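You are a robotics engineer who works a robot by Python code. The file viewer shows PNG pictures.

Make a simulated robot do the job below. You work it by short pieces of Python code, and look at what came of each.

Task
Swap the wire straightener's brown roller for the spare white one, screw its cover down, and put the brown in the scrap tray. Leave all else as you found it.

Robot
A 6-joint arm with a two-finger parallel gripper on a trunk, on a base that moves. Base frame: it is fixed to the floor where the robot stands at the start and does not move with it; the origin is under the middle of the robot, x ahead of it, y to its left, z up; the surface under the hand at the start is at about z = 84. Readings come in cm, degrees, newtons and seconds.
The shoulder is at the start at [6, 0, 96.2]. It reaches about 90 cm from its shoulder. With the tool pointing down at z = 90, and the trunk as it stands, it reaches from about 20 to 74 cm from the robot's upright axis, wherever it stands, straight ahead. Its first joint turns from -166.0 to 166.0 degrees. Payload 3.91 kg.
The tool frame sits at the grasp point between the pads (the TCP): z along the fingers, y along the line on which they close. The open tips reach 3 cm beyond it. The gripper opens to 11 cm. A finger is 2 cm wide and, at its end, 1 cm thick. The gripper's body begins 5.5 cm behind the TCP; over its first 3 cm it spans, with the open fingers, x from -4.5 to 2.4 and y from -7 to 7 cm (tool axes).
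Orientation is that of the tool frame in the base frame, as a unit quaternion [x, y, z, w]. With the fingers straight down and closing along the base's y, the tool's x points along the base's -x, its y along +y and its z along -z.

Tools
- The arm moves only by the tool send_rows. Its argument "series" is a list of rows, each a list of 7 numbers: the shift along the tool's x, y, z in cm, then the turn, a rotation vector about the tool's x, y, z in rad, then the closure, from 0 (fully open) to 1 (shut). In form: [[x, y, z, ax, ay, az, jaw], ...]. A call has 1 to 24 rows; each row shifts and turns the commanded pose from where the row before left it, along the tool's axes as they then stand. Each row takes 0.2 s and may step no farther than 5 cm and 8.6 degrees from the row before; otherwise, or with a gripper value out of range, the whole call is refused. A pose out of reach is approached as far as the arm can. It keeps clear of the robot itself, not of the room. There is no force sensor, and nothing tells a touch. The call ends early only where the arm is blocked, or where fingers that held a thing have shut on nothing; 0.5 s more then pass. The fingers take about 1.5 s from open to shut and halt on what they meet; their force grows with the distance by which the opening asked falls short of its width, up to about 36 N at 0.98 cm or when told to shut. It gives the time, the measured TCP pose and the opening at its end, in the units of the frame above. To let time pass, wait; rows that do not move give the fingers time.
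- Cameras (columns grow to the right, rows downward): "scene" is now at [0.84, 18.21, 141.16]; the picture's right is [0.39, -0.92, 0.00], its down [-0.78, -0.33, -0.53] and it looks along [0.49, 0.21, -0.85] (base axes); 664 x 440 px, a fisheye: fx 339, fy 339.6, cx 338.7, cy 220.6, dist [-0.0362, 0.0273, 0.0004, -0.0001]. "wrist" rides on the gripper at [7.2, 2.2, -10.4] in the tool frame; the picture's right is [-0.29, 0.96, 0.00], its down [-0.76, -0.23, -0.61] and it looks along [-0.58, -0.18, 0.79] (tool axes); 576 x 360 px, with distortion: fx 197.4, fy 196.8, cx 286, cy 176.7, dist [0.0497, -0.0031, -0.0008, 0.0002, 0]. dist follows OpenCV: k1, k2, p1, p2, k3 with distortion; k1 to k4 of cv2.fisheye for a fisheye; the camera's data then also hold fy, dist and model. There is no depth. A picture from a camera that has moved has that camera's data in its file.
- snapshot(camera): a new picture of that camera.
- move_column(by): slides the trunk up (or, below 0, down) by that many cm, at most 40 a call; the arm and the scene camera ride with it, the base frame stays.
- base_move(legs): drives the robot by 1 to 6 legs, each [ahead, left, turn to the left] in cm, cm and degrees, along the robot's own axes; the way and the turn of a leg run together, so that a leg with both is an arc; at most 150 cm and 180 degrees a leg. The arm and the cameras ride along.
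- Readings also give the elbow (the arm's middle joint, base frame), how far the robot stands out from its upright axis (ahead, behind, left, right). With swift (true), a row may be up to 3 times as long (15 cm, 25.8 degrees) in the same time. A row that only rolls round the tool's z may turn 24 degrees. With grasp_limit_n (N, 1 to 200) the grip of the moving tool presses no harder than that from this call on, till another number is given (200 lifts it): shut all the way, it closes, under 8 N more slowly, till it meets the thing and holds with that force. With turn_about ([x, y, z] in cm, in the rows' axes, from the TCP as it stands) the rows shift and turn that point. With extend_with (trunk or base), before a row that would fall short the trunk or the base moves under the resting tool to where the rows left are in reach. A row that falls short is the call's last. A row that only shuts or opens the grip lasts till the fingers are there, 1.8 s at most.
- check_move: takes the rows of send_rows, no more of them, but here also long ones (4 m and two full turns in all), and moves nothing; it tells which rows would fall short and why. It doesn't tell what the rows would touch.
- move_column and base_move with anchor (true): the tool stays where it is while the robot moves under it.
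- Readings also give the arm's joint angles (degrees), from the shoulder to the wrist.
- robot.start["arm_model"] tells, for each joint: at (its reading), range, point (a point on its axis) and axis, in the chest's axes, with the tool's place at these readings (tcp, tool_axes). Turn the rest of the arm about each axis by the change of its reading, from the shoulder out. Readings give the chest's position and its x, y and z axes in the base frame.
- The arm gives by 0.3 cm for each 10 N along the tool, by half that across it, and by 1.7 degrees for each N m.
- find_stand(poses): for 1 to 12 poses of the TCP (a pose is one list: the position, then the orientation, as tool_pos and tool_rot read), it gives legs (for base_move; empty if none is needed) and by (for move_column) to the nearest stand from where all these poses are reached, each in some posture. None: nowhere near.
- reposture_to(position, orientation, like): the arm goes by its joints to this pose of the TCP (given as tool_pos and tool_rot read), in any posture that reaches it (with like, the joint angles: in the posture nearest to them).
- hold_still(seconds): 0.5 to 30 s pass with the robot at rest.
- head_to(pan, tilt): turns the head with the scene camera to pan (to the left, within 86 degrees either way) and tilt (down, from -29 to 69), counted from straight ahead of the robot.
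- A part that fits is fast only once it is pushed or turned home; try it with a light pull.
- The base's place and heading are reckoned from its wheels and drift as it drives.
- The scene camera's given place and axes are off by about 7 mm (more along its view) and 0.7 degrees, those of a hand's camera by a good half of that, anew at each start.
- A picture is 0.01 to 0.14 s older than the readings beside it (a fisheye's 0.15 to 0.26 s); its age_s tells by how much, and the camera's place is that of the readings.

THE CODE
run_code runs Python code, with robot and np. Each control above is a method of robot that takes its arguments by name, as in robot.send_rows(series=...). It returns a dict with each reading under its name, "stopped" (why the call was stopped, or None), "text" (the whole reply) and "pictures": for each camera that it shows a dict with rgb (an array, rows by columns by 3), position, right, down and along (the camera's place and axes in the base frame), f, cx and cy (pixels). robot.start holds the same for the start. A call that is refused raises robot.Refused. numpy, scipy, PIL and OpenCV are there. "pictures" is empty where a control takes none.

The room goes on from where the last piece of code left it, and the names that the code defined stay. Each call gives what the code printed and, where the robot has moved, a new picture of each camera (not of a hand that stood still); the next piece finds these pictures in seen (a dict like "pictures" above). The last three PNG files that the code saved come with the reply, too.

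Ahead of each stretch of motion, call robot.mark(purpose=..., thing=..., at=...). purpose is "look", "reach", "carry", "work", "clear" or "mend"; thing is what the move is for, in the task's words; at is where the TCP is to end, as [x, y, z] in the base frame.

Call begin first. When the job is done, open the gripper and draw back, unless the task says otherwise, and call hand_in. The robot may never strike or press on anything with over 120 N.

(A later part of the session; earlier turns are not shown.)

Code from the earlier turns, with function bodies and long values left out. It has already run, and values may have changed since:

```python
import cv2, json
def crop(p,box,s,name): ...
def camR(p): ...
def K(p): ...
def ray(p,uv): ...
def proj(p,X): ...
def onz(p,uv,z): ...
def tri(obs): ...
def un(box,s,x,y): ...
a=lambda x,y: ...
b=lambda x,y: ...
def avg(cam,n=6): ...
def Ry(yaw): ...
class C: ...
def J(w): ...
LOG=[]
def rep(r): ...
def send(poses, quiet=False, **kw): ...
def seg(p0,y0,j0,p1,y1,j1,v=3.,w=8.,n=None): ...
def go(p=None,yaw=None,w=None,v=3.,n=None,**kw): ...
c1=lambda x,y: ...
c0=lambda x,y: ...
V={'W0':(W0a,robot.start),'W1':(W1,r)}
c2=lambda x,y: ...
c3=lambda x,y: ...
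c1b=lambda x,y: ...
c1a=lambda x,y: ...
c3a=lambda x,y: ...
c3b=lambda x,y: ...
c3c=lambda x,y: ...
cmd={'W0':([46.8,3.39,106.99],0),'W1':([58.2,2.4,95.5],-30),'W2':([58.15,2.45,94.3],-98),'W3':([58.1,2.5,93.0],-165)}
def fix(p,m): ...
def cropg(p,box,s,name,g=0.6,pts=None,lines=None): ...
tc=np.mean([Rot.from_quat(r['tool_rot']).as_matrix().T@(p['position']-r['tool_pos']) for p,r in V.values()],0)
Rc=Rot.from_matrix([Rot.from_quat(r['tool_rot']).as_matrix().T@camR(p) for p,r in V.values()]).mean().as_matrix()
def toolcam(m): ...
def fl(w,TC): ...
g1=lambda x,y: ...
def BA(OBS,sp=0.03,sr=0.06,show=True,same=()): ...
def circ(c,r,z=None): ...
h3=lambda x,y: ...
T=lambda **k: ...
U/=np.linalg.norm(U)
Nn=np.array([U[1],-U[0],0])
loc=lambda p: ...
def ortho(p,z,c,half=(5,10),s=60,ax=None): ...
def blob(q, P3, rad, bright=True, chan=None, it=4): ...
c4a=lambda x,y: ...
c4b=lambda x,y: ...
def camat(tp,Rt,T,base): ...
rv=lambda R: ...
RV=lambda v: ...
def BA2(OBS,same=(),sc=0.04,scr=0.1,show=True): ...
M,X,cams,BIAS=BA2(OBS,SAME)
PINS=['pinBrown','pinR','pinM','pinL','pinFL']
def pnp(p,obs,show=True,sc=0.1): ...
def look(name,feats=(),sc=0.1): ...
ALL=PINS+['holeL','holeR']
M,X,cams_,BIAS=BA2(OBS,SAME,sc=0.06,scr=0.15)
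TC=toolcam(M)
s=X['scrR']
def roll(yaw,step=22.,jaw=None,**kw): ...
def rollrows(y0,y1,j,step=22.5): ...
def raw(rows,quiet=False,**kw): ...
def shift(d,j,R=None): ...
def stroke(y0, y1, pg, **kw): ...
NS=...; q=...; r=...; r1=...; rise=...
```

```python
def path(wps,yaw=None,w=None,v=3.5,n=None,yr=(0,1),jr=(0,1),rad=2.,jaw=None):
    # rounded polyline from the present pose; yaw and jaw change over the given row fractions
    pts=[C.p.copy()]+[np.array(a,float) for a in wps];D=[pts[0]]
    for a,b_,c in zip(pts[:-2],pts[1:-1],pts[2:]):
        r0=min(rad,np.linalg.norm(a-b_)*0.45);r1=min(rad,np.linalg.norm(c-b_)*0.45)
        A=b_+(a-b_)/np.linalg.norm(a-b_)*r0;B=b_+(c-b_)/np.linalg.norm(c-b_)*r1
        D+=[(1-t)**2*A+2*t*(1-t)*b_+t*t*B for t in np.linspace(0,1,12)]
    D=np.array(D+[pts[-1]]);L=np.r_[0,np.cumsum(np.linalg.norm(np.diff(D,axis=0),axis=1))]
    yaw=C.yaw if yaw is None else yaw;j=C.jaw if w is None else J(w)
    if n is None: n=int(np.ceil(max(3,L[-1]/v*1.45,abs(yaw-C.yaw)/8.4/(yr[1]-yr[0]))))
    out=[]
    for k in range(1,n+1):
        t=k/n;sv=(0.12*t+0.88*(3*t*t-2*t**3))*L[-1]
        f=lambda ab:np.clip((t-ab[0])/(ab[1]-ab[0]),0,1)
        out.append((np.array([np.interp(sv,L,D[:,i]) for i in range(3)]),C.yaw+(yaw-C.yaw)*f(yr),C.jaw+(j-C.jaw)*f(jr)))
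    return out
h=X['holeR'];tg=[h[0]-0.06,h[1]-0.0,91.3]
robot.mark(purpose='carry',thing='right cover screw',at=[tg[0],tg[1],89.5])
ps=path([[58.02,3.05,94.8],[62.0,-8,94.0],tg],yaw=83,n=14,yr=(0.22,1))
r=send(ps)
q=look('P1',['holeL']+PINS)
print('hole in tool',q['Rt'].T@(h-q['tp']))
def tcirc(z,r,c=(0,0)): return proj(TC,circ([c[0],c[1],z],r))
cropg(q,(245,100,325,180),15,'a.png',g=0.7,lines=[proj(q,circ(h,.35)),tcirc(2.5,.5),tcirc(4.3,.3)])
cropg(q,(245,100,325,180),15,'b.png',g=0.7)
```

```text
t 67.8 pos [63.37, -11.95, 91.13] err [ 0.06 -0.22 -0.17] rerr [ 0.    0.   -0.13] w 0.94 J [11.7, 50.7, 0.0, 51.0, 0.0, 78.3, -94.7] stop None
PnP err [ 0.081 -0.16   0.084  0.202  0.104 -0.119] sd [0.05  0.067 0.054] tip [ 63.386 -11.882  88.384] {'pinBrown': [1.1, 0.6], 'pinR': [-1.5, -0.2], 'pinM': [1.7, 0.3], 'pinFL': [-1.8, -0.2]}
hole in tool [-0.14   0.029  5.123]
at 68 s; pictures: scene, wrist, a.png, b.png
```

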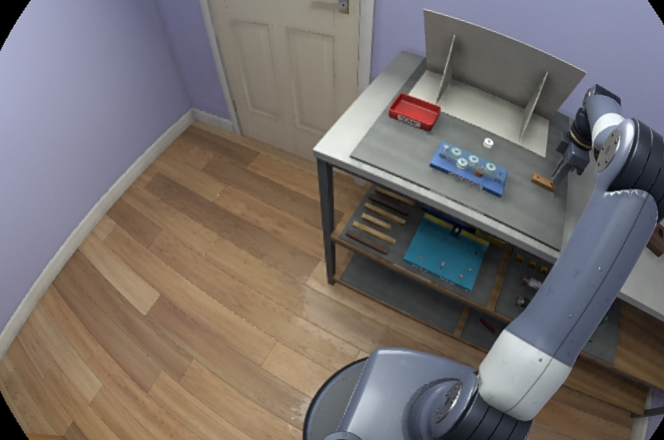

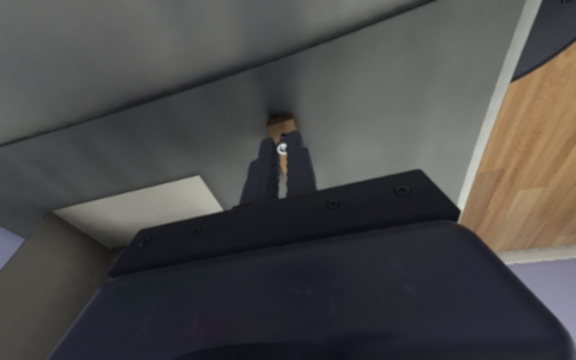

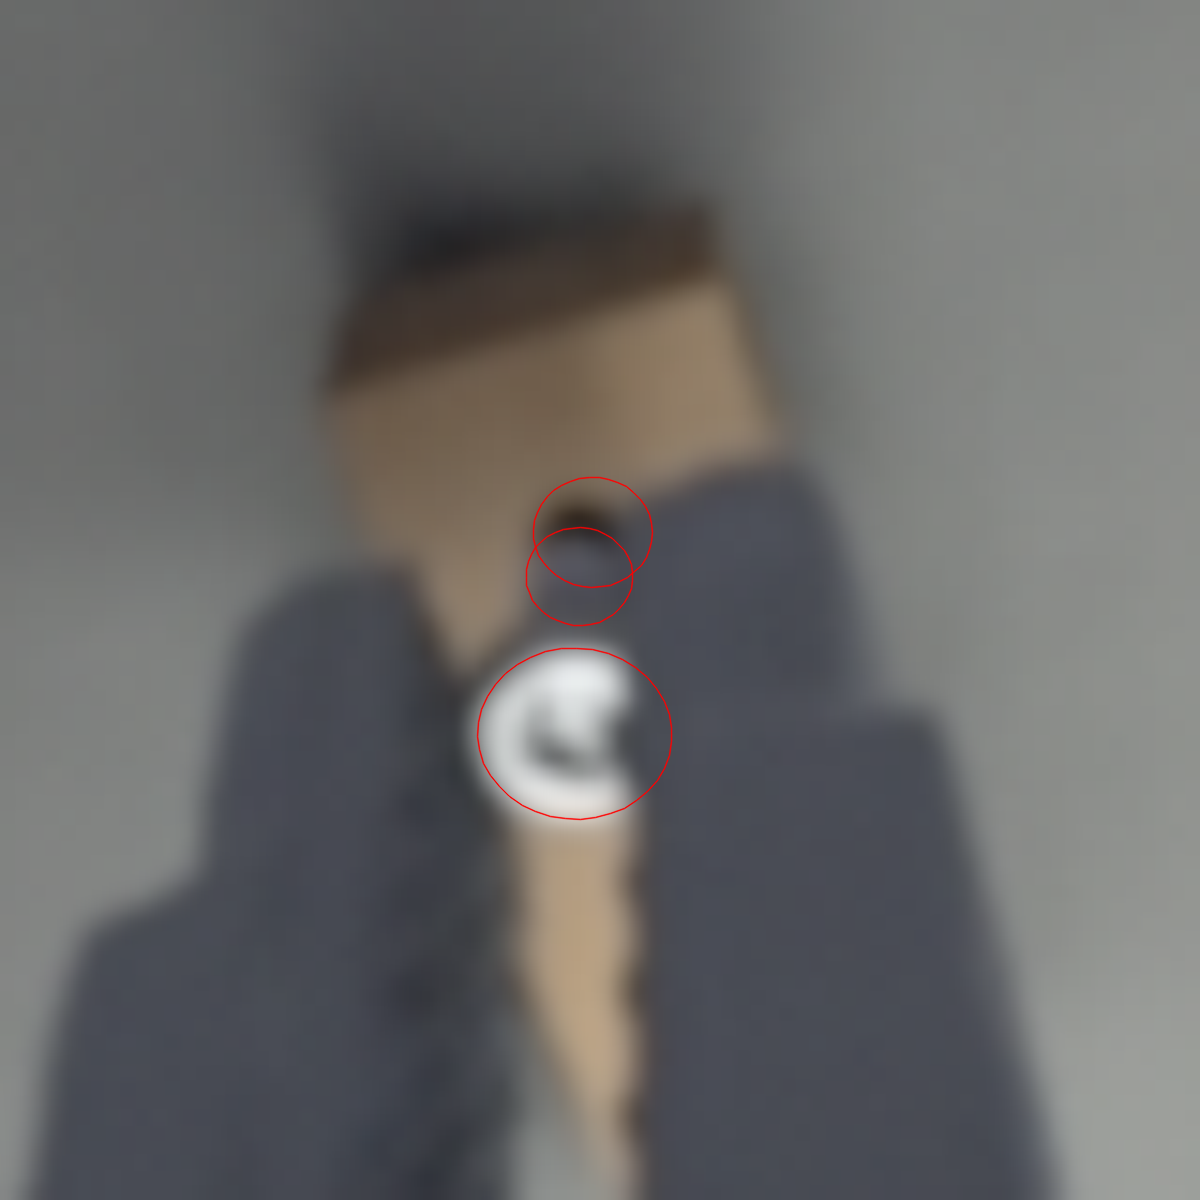

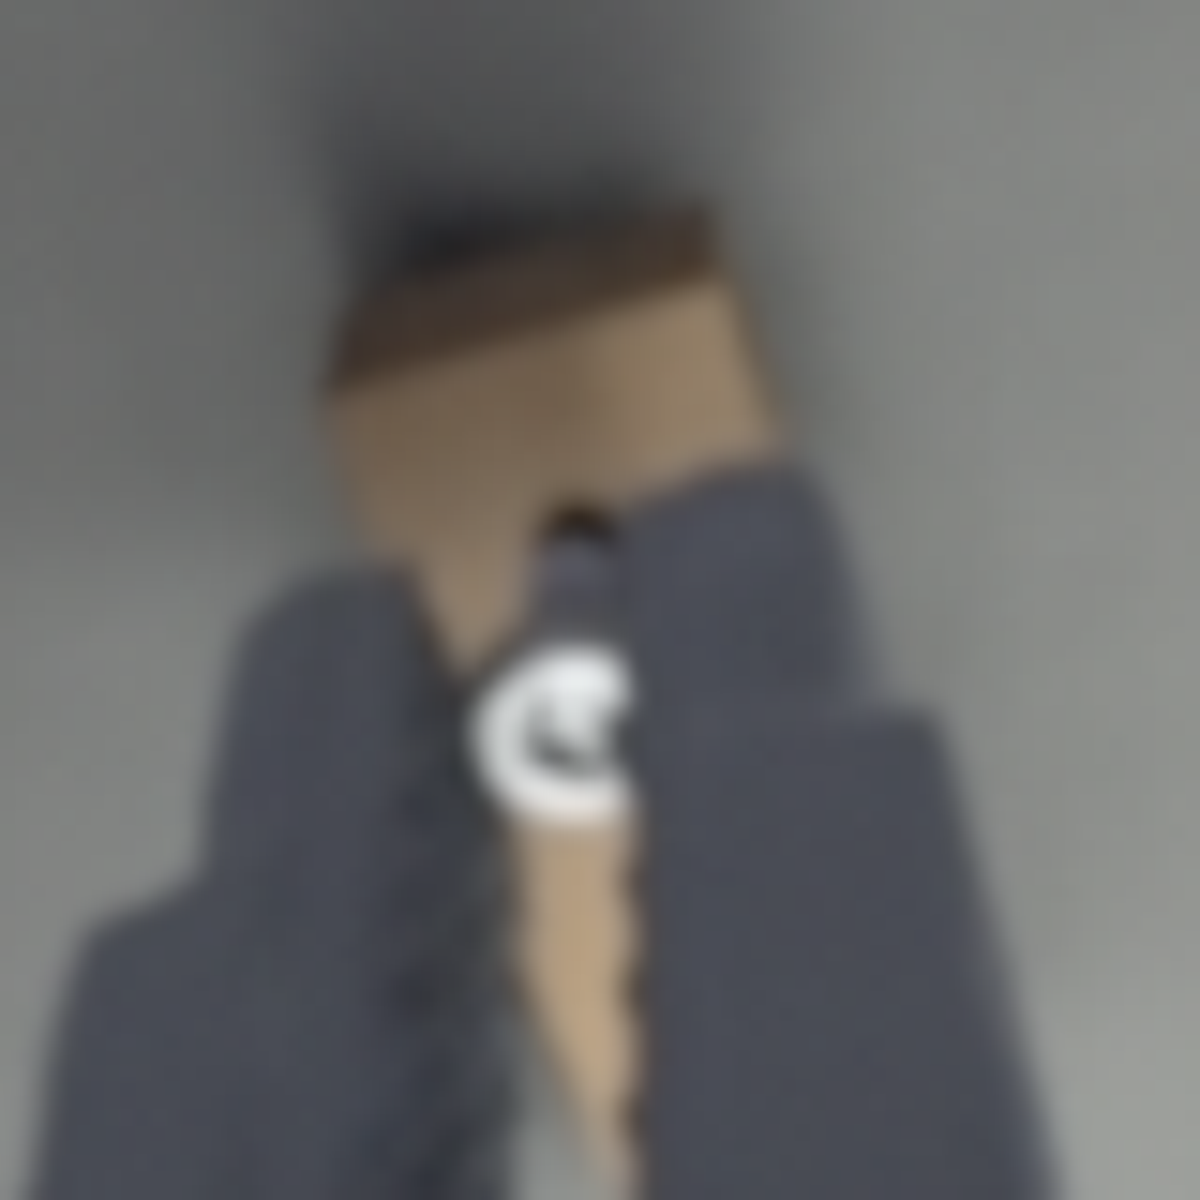

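```python
GM=np.zeros((360,576),np.uint8)
cv2.fillPoly(GM,[np.array([[40,360],[100,272],[135,222],[425,162],[470,210],[576,330],[576,360]])],1)
def look(name,feats=(),sc=0.1):
    p=avg('wrist',4);V[name]=(p,LOG[-1]);cmd[name]=(C.p.copy(),C.yaw)
    q=pnp(p,{},False,sc);obs={}
    for n in feats:
        u0=proj(q,X[n])
        if not(8<u0[0]<568 and 8<u0[1]<352) or GM[int(u0[1]),int(u0[0])]: continue
        uv=blob(q,X[n],0.32,n.startswith('pin'))
        if uv is not None and np.linalg.norm(uv-u0)<6: obs[n]=(X[n],uv)
    q=pnp(p,obs,True,sc);cams[name]=q
    return q
zb=X['holeL'][2]
for n,u in [('bBL',(238,122)),('bBR',(1095,185)),('bFR',(865,552)),('bFL',(95,490))]: X[n]=onz(cams['W3'],c3b(*u),zb);print(n,X[n],(X[n]-X['holeR'])@Nn,(X[n]-X['holeR'])@U)
k=lambda x,y:un((245,100),15,x,y)
p=V['P1'][0];Rt0=camR(p)@Rc.T;print(p['position']-Rt0@tc-C.p)
q0=pnp(p,{})
q=pnp(p,{'bBR':(X['bBR'],k(322,403)),'bFR':(X['bFR'],k(725,278))})
print('hole in tool',q['Rt'].T@(h-q['tp']))
cropg(q,(245,100,325,180),15,'a.png',g=0.7,lines=[proj(q,circ(h,.32)),proj(q,[X[n] for n in('bBL','bBR','bFR','bFL')]),tcirc(4.3,.3)])
cropg(cams['W4'],(400,10,540,80),9,'b.png',g=1,lines=[proj(cams['W4'],circ(X[n],.32)) for n in('holeL','holeR')])
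```

```text
bBL [65.187 -6.627 86.262] 1.1777734699598124 5.289074256077459
bBR [ 64.412 -13.144  86.262] 1.2064749879747663 -1.273845166189156
bFR [ 61.987 -12.948  86.262] -1.2242891819746182 -1.3754042538266789
bFL [62.806 -6.369 86.262] -1.217133570508944 5.253876299996134
[ 0.1   -0.381  0.019]
PnP err [ 0.062 -0.218 -0.038  0.003  0.069 -0.054] sd [0.054 0.067 0.074] tip [ 63.369 -11.95   88.262] {}
PnP err [ 0.029 -0.207 -0.007  0.004  0.071 -0.029] sd [0.024 0.031 0.063] tip [ 63.336 -11.939  88.293] {'bBR': [-0.2, 0.4], 'bFR': [0.2, -0.4]}
hole in tool [-0.209 -0.012  5.031]
at 68 s; pictures: a.png, b.png
```

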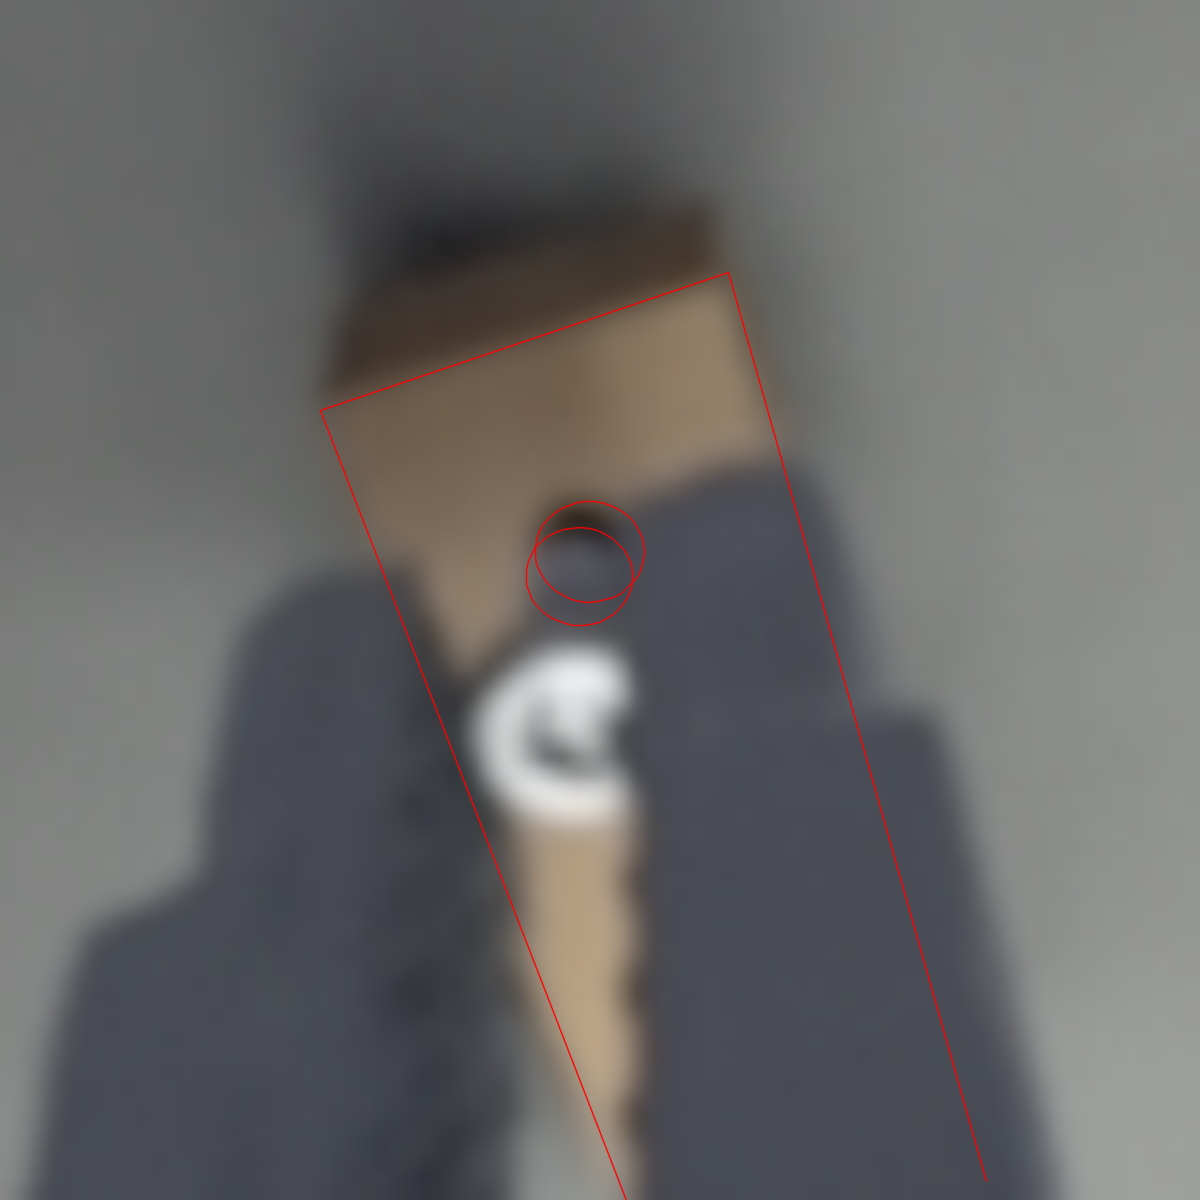

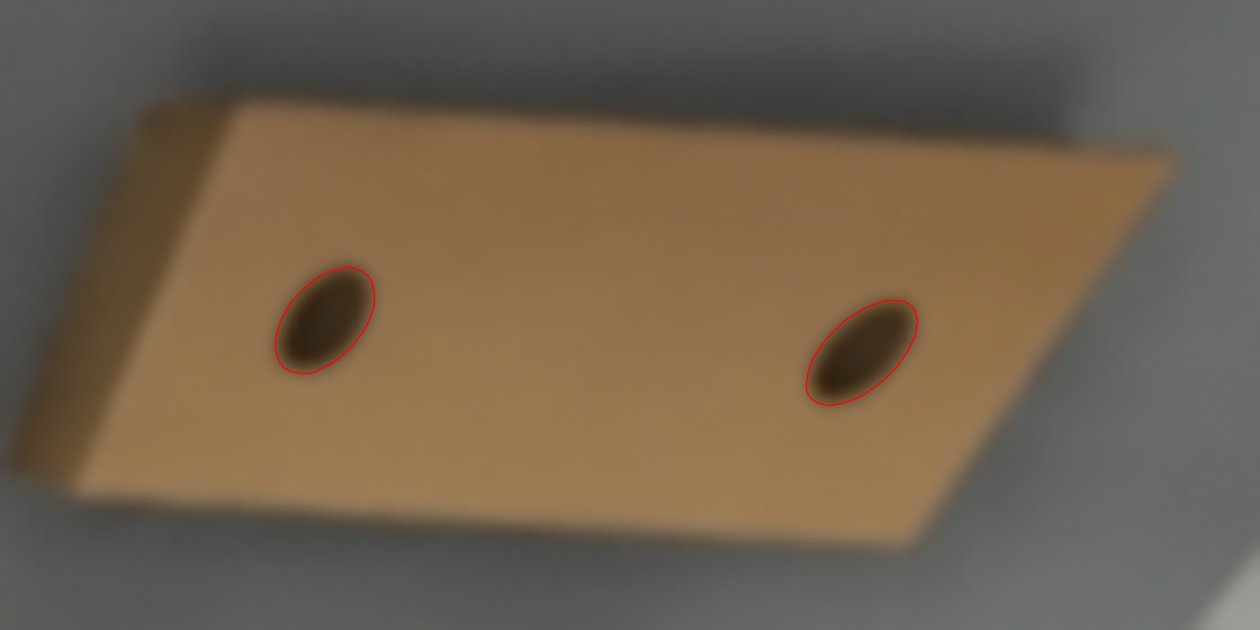

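```python
d=C.R@np.array([-0.21,0.03,0.55])
r=go(C.p+d,n=2)
q=look('P2')
print('hole in tool',q['Rt'].T@(h-q['tp']))
cropg(q,(245,100,325,180),15,'a.png',g=0.7,lines=[proj(q,circ(h,.32)),proj(q,[X[n] for n in('bBL','bBR','bFR','bFL')])])
cropg(q,(245,100,325,180),15,'b.png',g=0.7)
```

```text
t 68.4 pos [63.46, -11.65, 90.68] err [ 0.15 -0.13 -0.07] rerr [-0.08  0.09  0.03] w 0.94 J [11.4, 50.8, 0.0, 51.7, -0.1, 77.4, -94.5] stop None
PnP err [ 0.118 -0.149  0.03  -0.002  0.038  0.021] sd [0.058 0.064 0.068] tip [ 63.422 -11.67   87.78 ] {}
hole in tool [0.068 0.043 4.518]
at 68 s; pictures: scene, wrist, a.png, b.png
```

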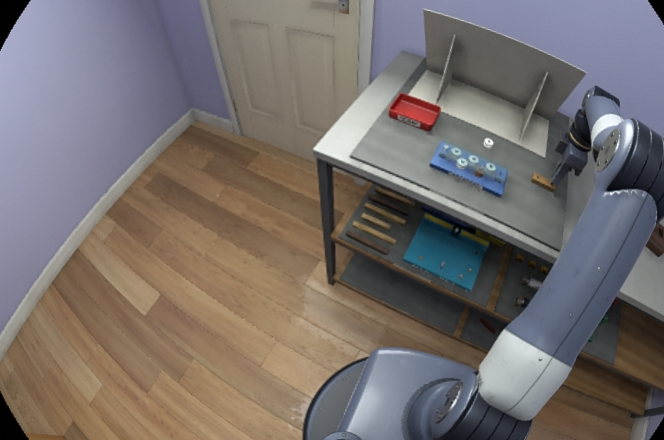

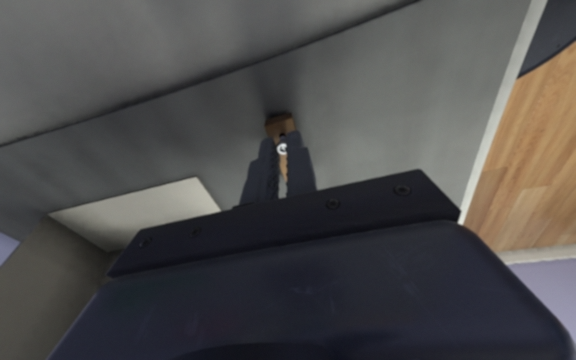

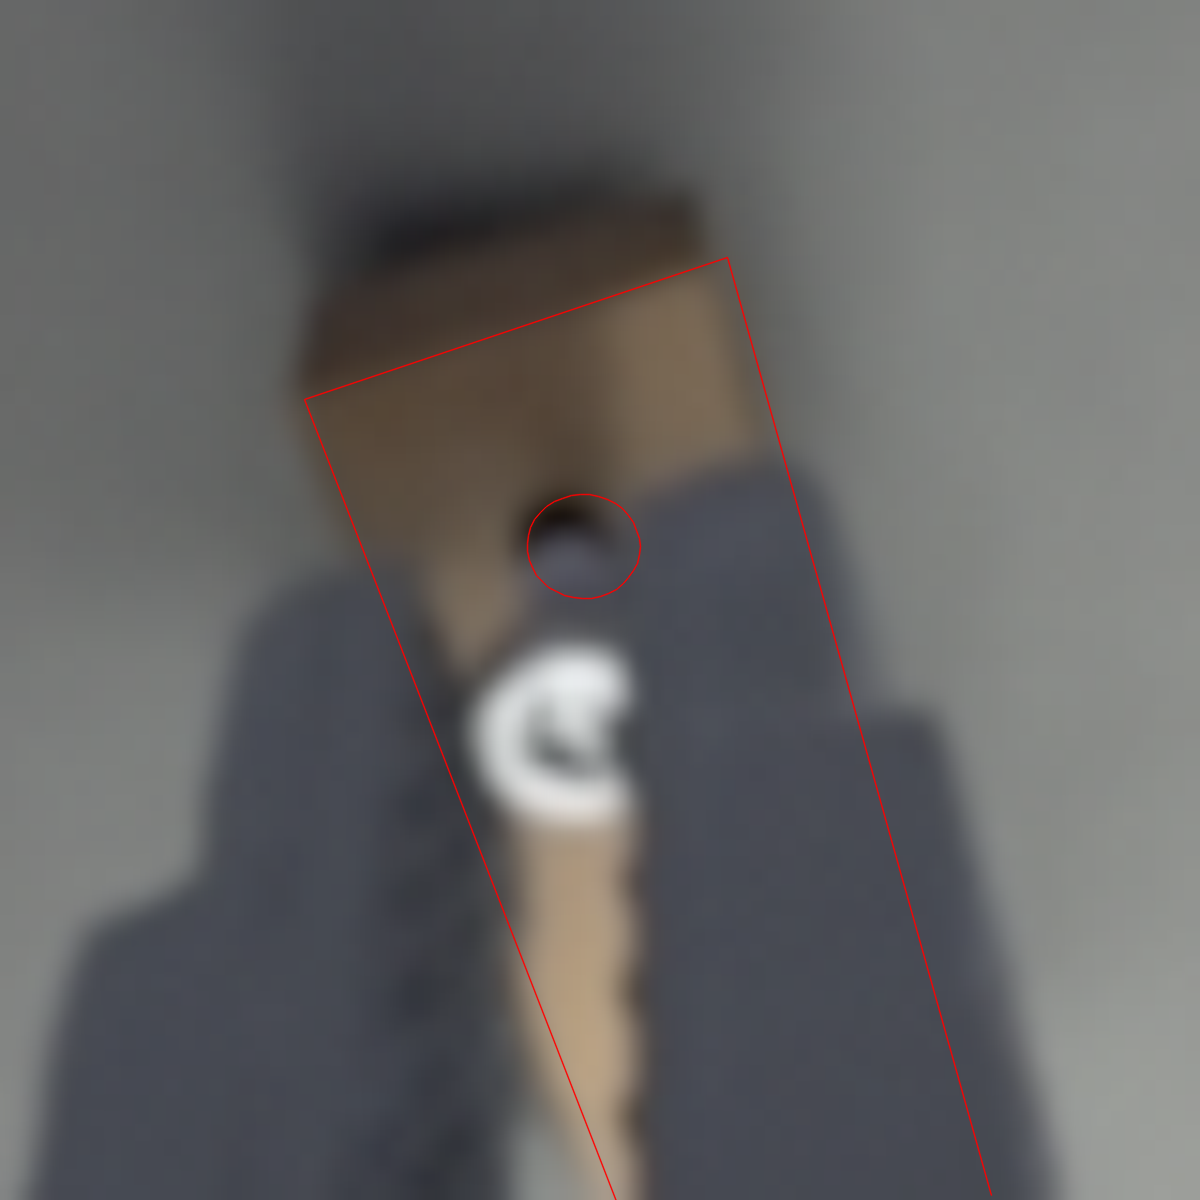

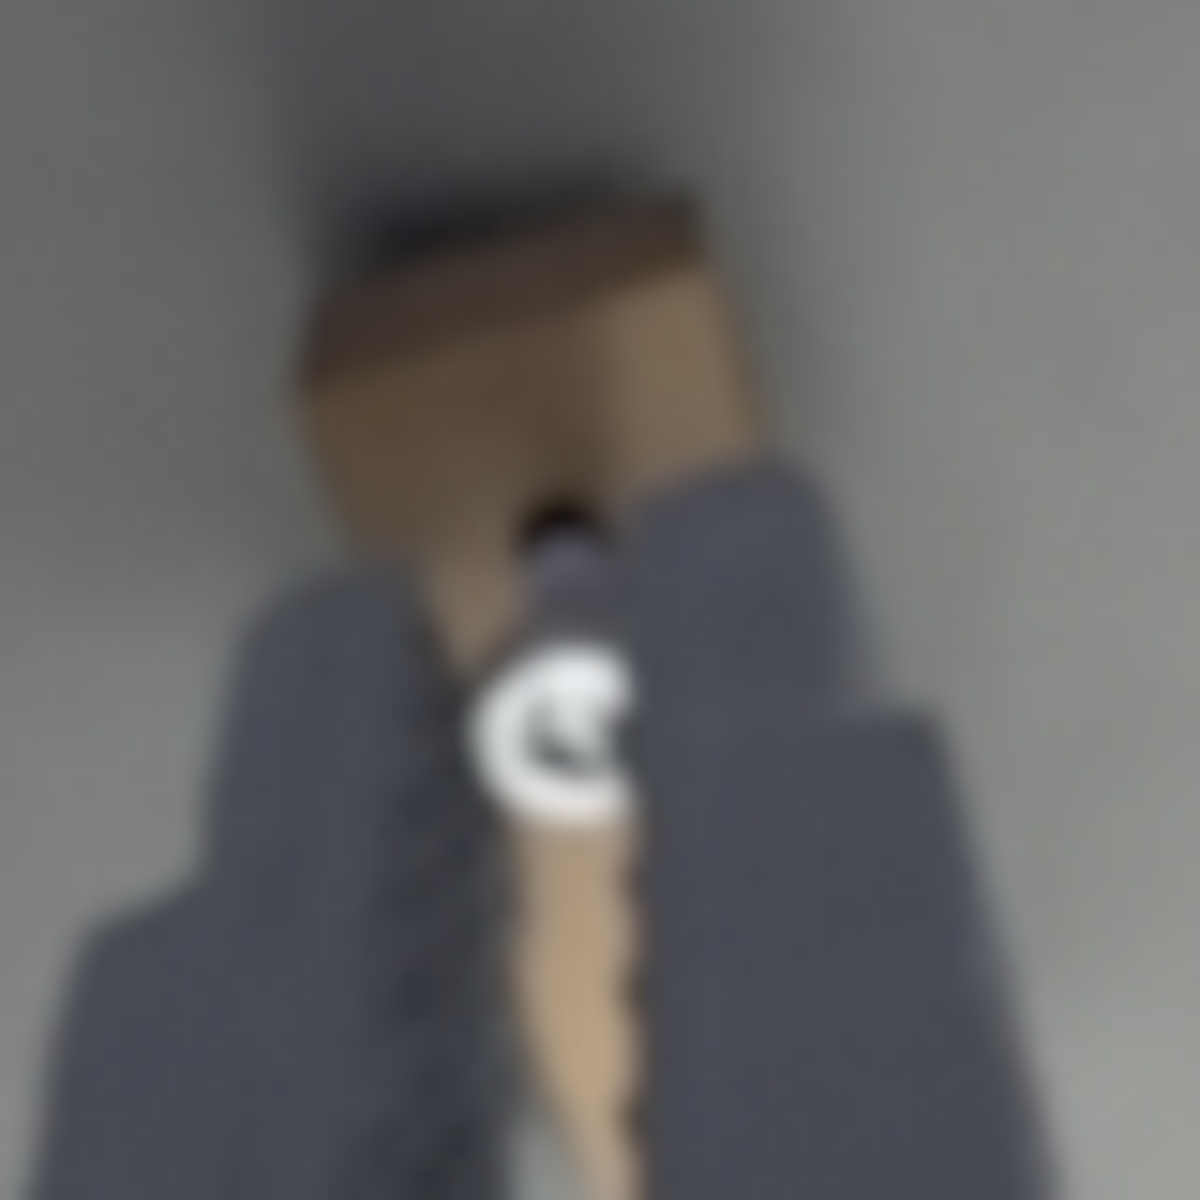

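```python
r=raw([[0.08,0,0.08,0,0,0,1],[0,0,0.15,0,0,0,1],[0,0,0.2,0,0,0,1],[0,0,0.2,0,0,0,1]])
q=look('P3')
print('hole in tool',q['Rt'].T@(h-q['tp']))
cropg(q,(245,100,325,180),15,'a.png',g=0.7,lines=[proj(q,[X[n] for n in('bBL','bBR','bFR','bFL')])])
```

```text
t 69.5 pos [63.42, -11.7, 90.05] err [ 0.12 -0.1  -0.07] rerr [-0.08  0.09  0.03] w 0.94 J [11.5, 51.3, 0.0, 52.0, 0.0, 76.8, -94.6] stop None
PnP err [ 0.081 -0.13   0.026  0.015  0.056  0.045] sd [0.056 0.063 0.066] tip [ 63.375 -11.729  87.146] {}
hole in tool [0.004 0.003 3.883]
at 70 s; pictures: scene, wrist, a.png
```

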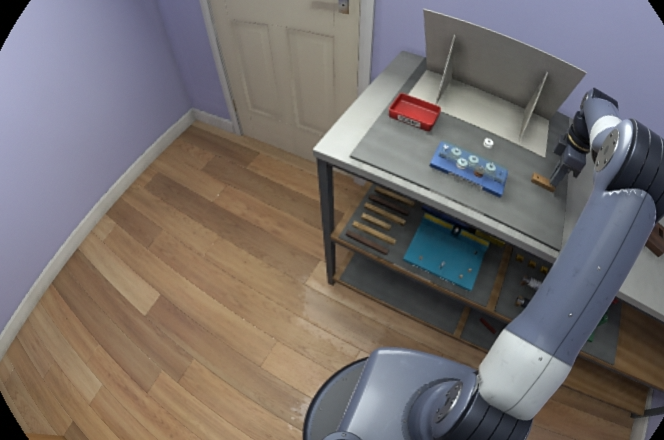

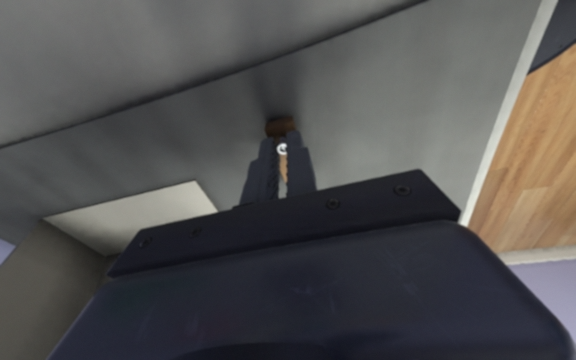

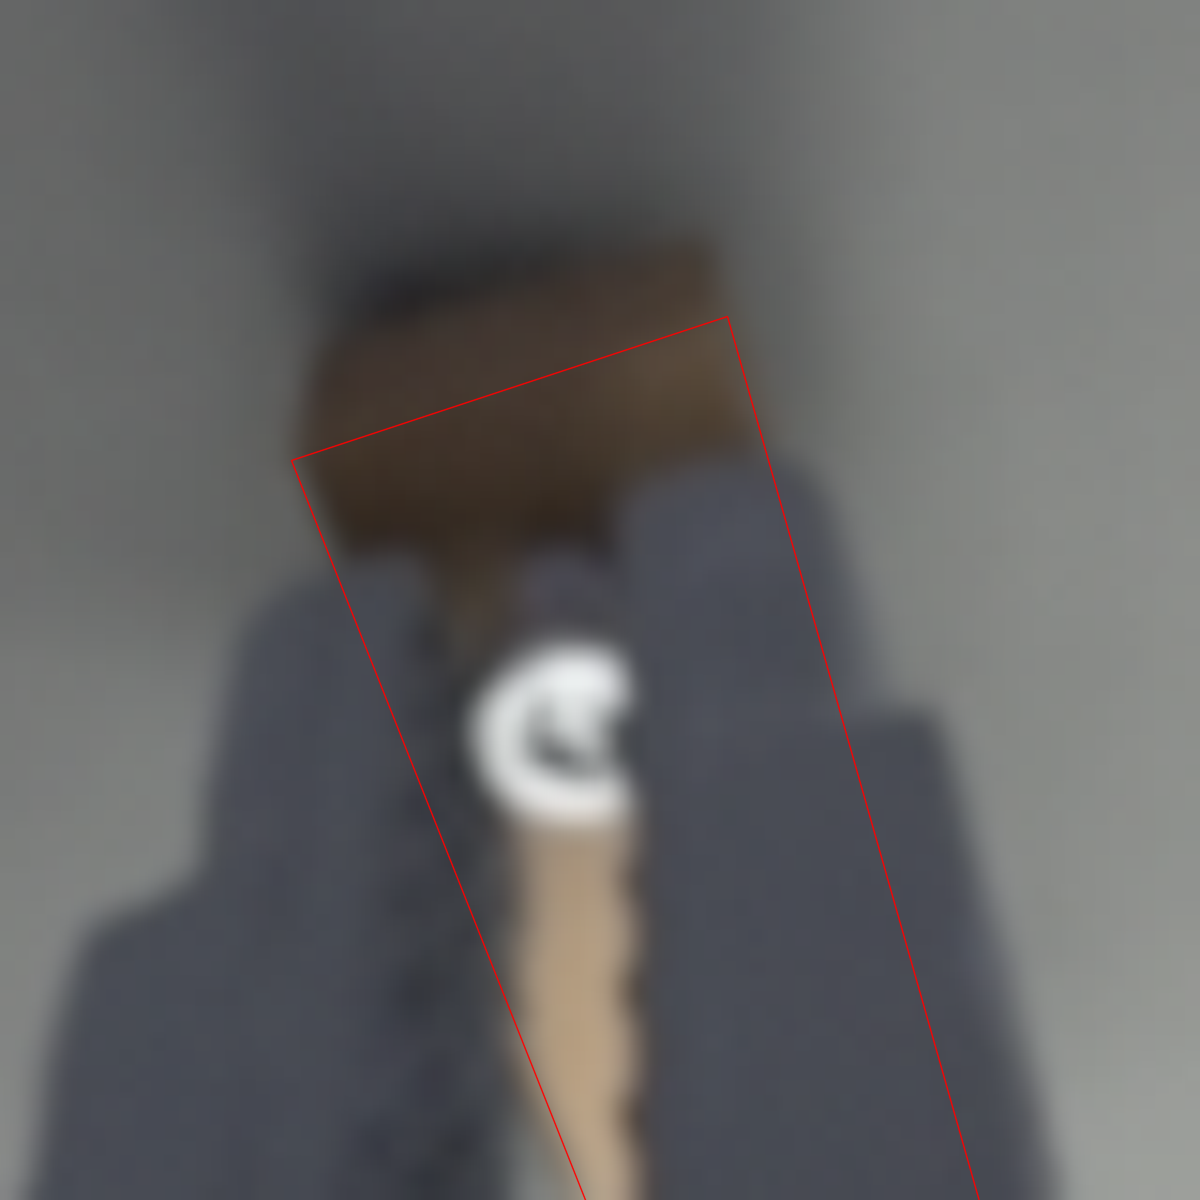

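```python
r=raw([[0,0,0.25,0,0,0,1],[0,0,0.2,0,0,0,1],[0,0,0.1,0,0,0,1]])
q=look('P4')
cropg(q,(245,100,325,180),15,'a.png',g=0.7,lines=[proj(q,[X[n] for n in('bBL','bBR','bFR','bFL')])])
print(C.p)
```

```text
t 70.5 pos [63.5, -11.82, 89.35] err [ 0.2  -0.22 -0.22] rerr [-0.16  0.01  0.03] w 0.94 J [11.5, 51.4, 0.0, 52.8, 0.0, 75.6, -94.7] stop None
PnP err [ 0.096 -0.192 -0.094 -0.049 -0.017  0.061] sd [0.068 0.061 0.075] tip [ 63.394 -11.794  86.476] {}
[ 63.297 -11.6    89.57 ]
at 71 s; pictures: scene, wrist, a.png
```

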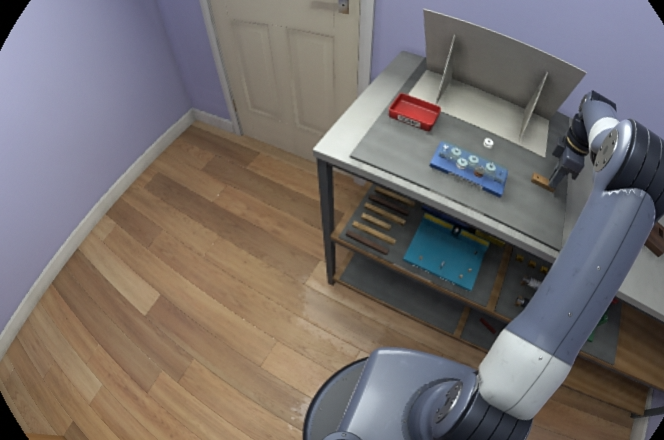

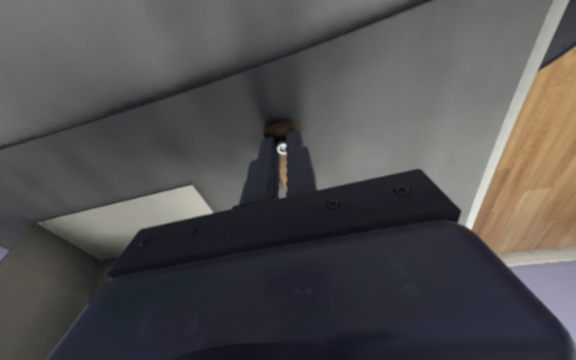

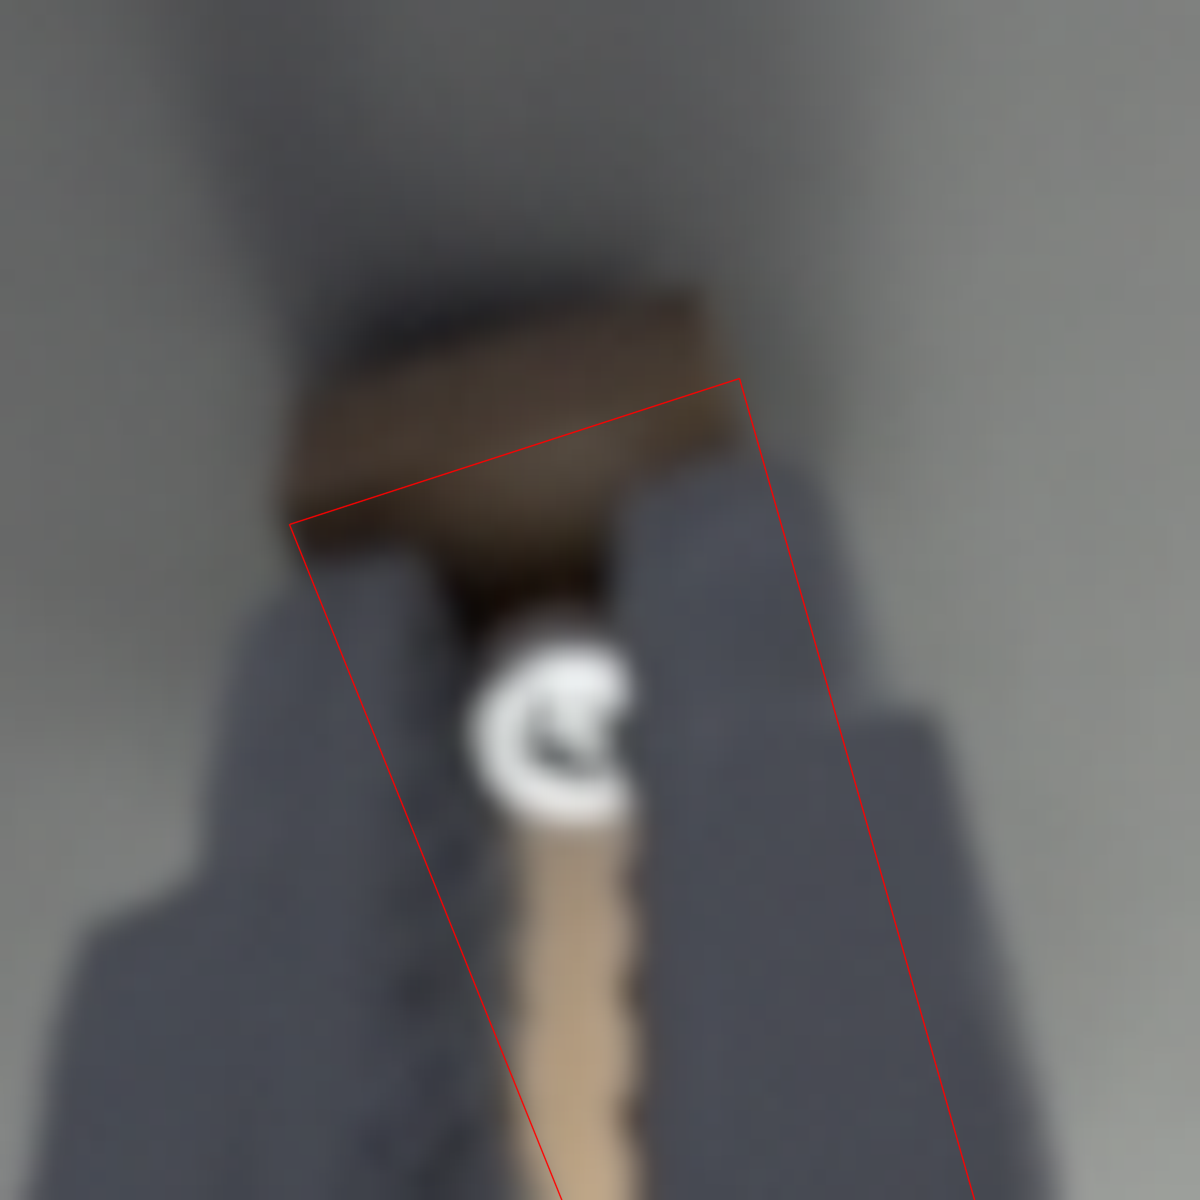

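```python
PARK_R=(C.p.copy(),C.yaw)
robot.mark(purpose='clear',thing='right cover screw',at=[63.3,-11.6,93.5])
raw([[0,0,0,0,0,0,J(2.0)]])
robot.mark(purpose='reach',thing='left cover screw',at=[59.72,16.97,91.8])
r=send(path([[C.p[0],C.p[1],94.5],[59.72,16.97,94.5],[59.72,16.97,92.6]],yaw=-150,n=18,yr=(0.15,0.95),rad=3),swift=True)
q=look('L1',ALL);s=X['scrL'];print('screw in tool',q['Rt'].T@(s-q['tp']))
cropg(q,(245,100,325,180),15,'a.png',g=0.8,lines=[proj(q,circ(s,.5))])
S=avg('scene');crop(S,(420,120,570,210),8,'b.png')
```

```text
t 71.2 pos [63.36, -11.64, 89.46] err [ 0.06 -0.04 -0.11] rerr [-0.16  0.01  0.03] w 1.96 J [11.5, 51.4, 0.0, 52.8, 0.0, 75.7, -94.6] stop None
t 75.1 pos [59.99, 16.94, 92.62] err [ 0.27 -0.03  0.02] rerr [-0.39  0.13 -0.09] w 1.96 J [-17.4, 46.5, 0.0, 56.1, -0.2, 77.6, 167.7] stop None
PnP err [ 0.261 -0.133  0.025 -0.543  0.083 -0.255] sd [0.033 0.032 0.044] tip [59.976 16.808 89.625] {'pinR': [-2.4, 0.3], 'pinM': [0.1, -0.2], 'pinFL': [2.4, -0.5], 'holeL': [0.1, 0.2]}
screw in tool [-0.123 -0.154  3.598]
at 75 s; pictures: scene, wrist, a.png, b.png
```

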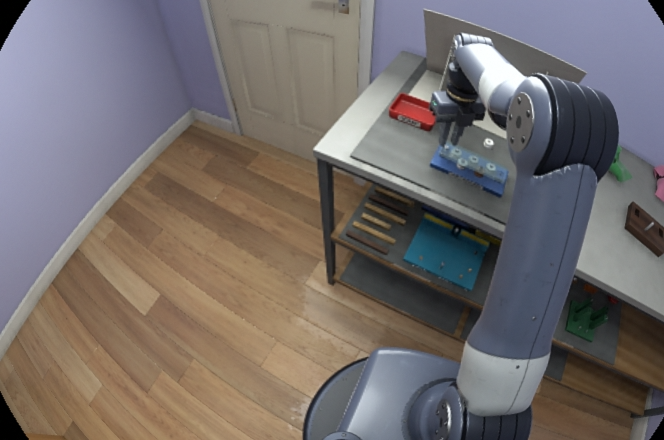

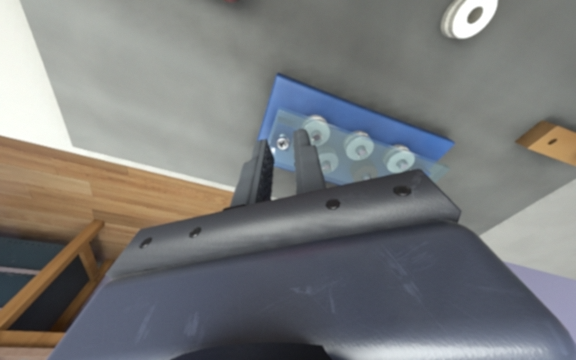

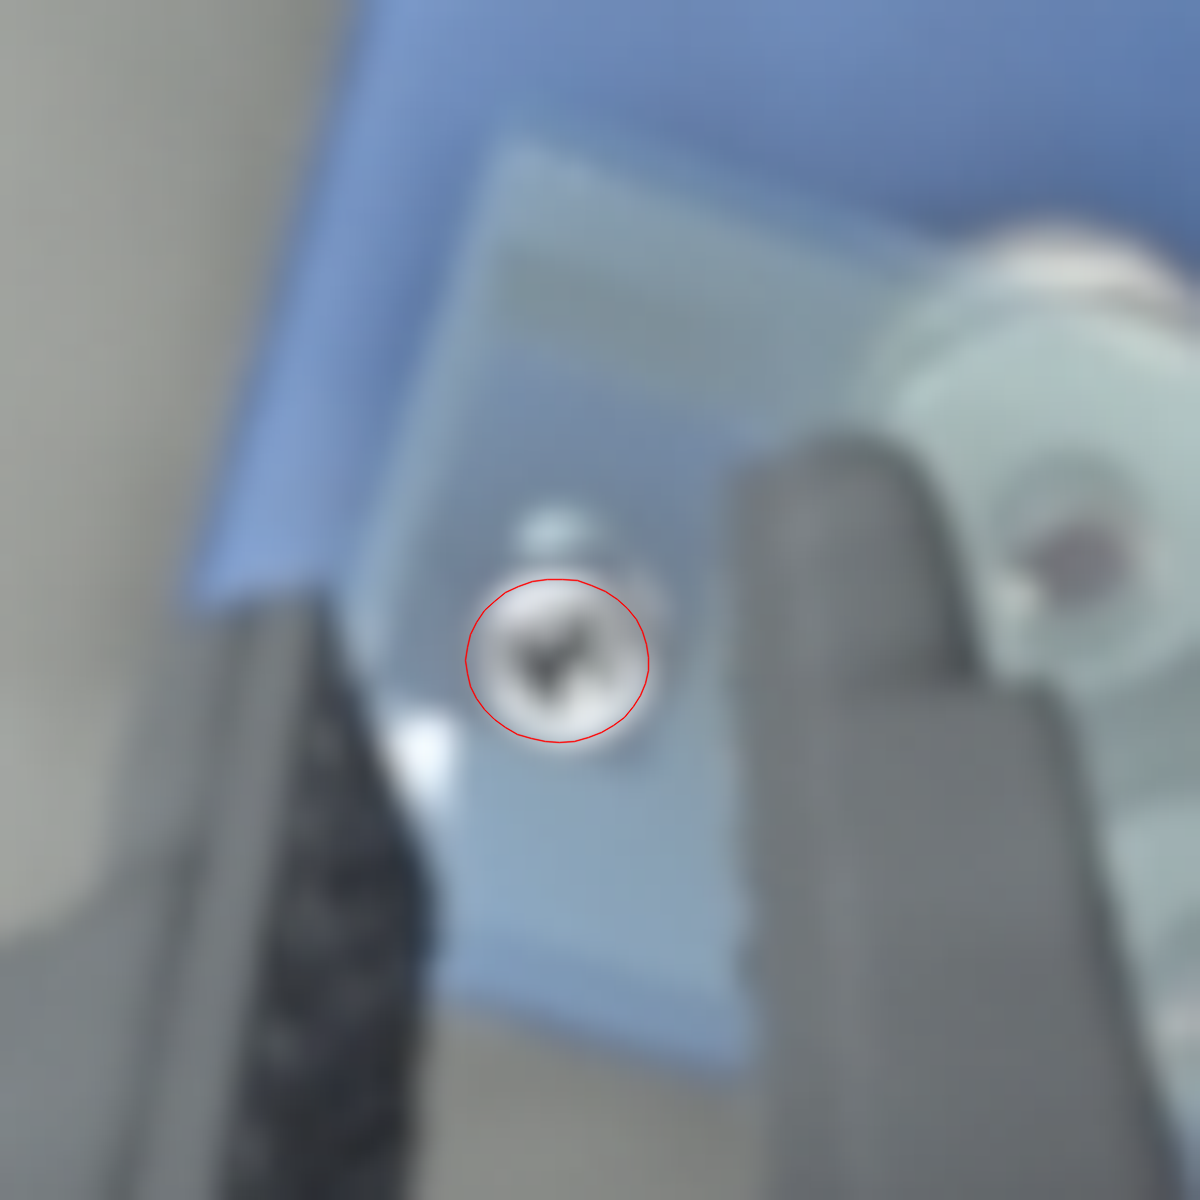

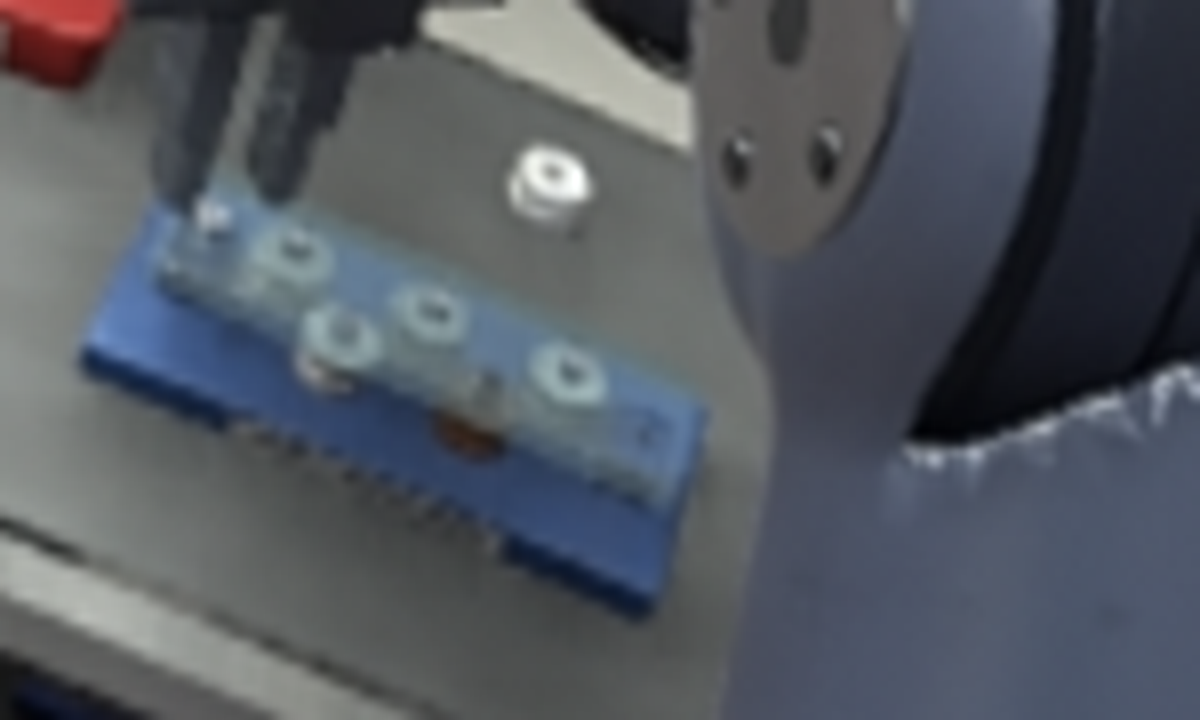

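```python
d=C.R@np.array([-0.13,-0.09,0]);pg=C.p+d;pg[2]=91.79
r=raw([shift(d+[0,0,-0.4],C.jaw),shift([0,0,-0.28],C.jaw),shift([0,0,-0.13],C.jaw),[0,0,0,0,0,0,1]])
q=look('L2',['holeL']);print('screw in tool',q['Rt'].T@(s-q['tp']),pg)
cropg(q,(245,100,325,180),15,'a.png',g=0.8,lines=[proj(q,circ(s,.5))])
cropg(cams['L1'],(240,0,576,200),4,'b.png',g=0.9)
```

```text
t 76.4 pos [59.75, 16.93, 91.81] err [ 0.19 -0.05  0.02] rerr [-0.19 -0.17  0.02] w 0.91 J [-17.5, 46.4, 0.0, 57.6, -0.3, 75.7, 167.6] stop None
PnP err [ 0.165 -0.083  0.09  -0.283 -0.153 -0.017] sd [0.042 0.051 0.049] tip [59.735 16.886 88.88 ] {'holeL': [0.0, -0.0]}
screw in tool [0.045 0.039 2.853] [59.562 16.983 91.79 ]
at 76 s; pictures: scene, wrist, a.png, b.png
```

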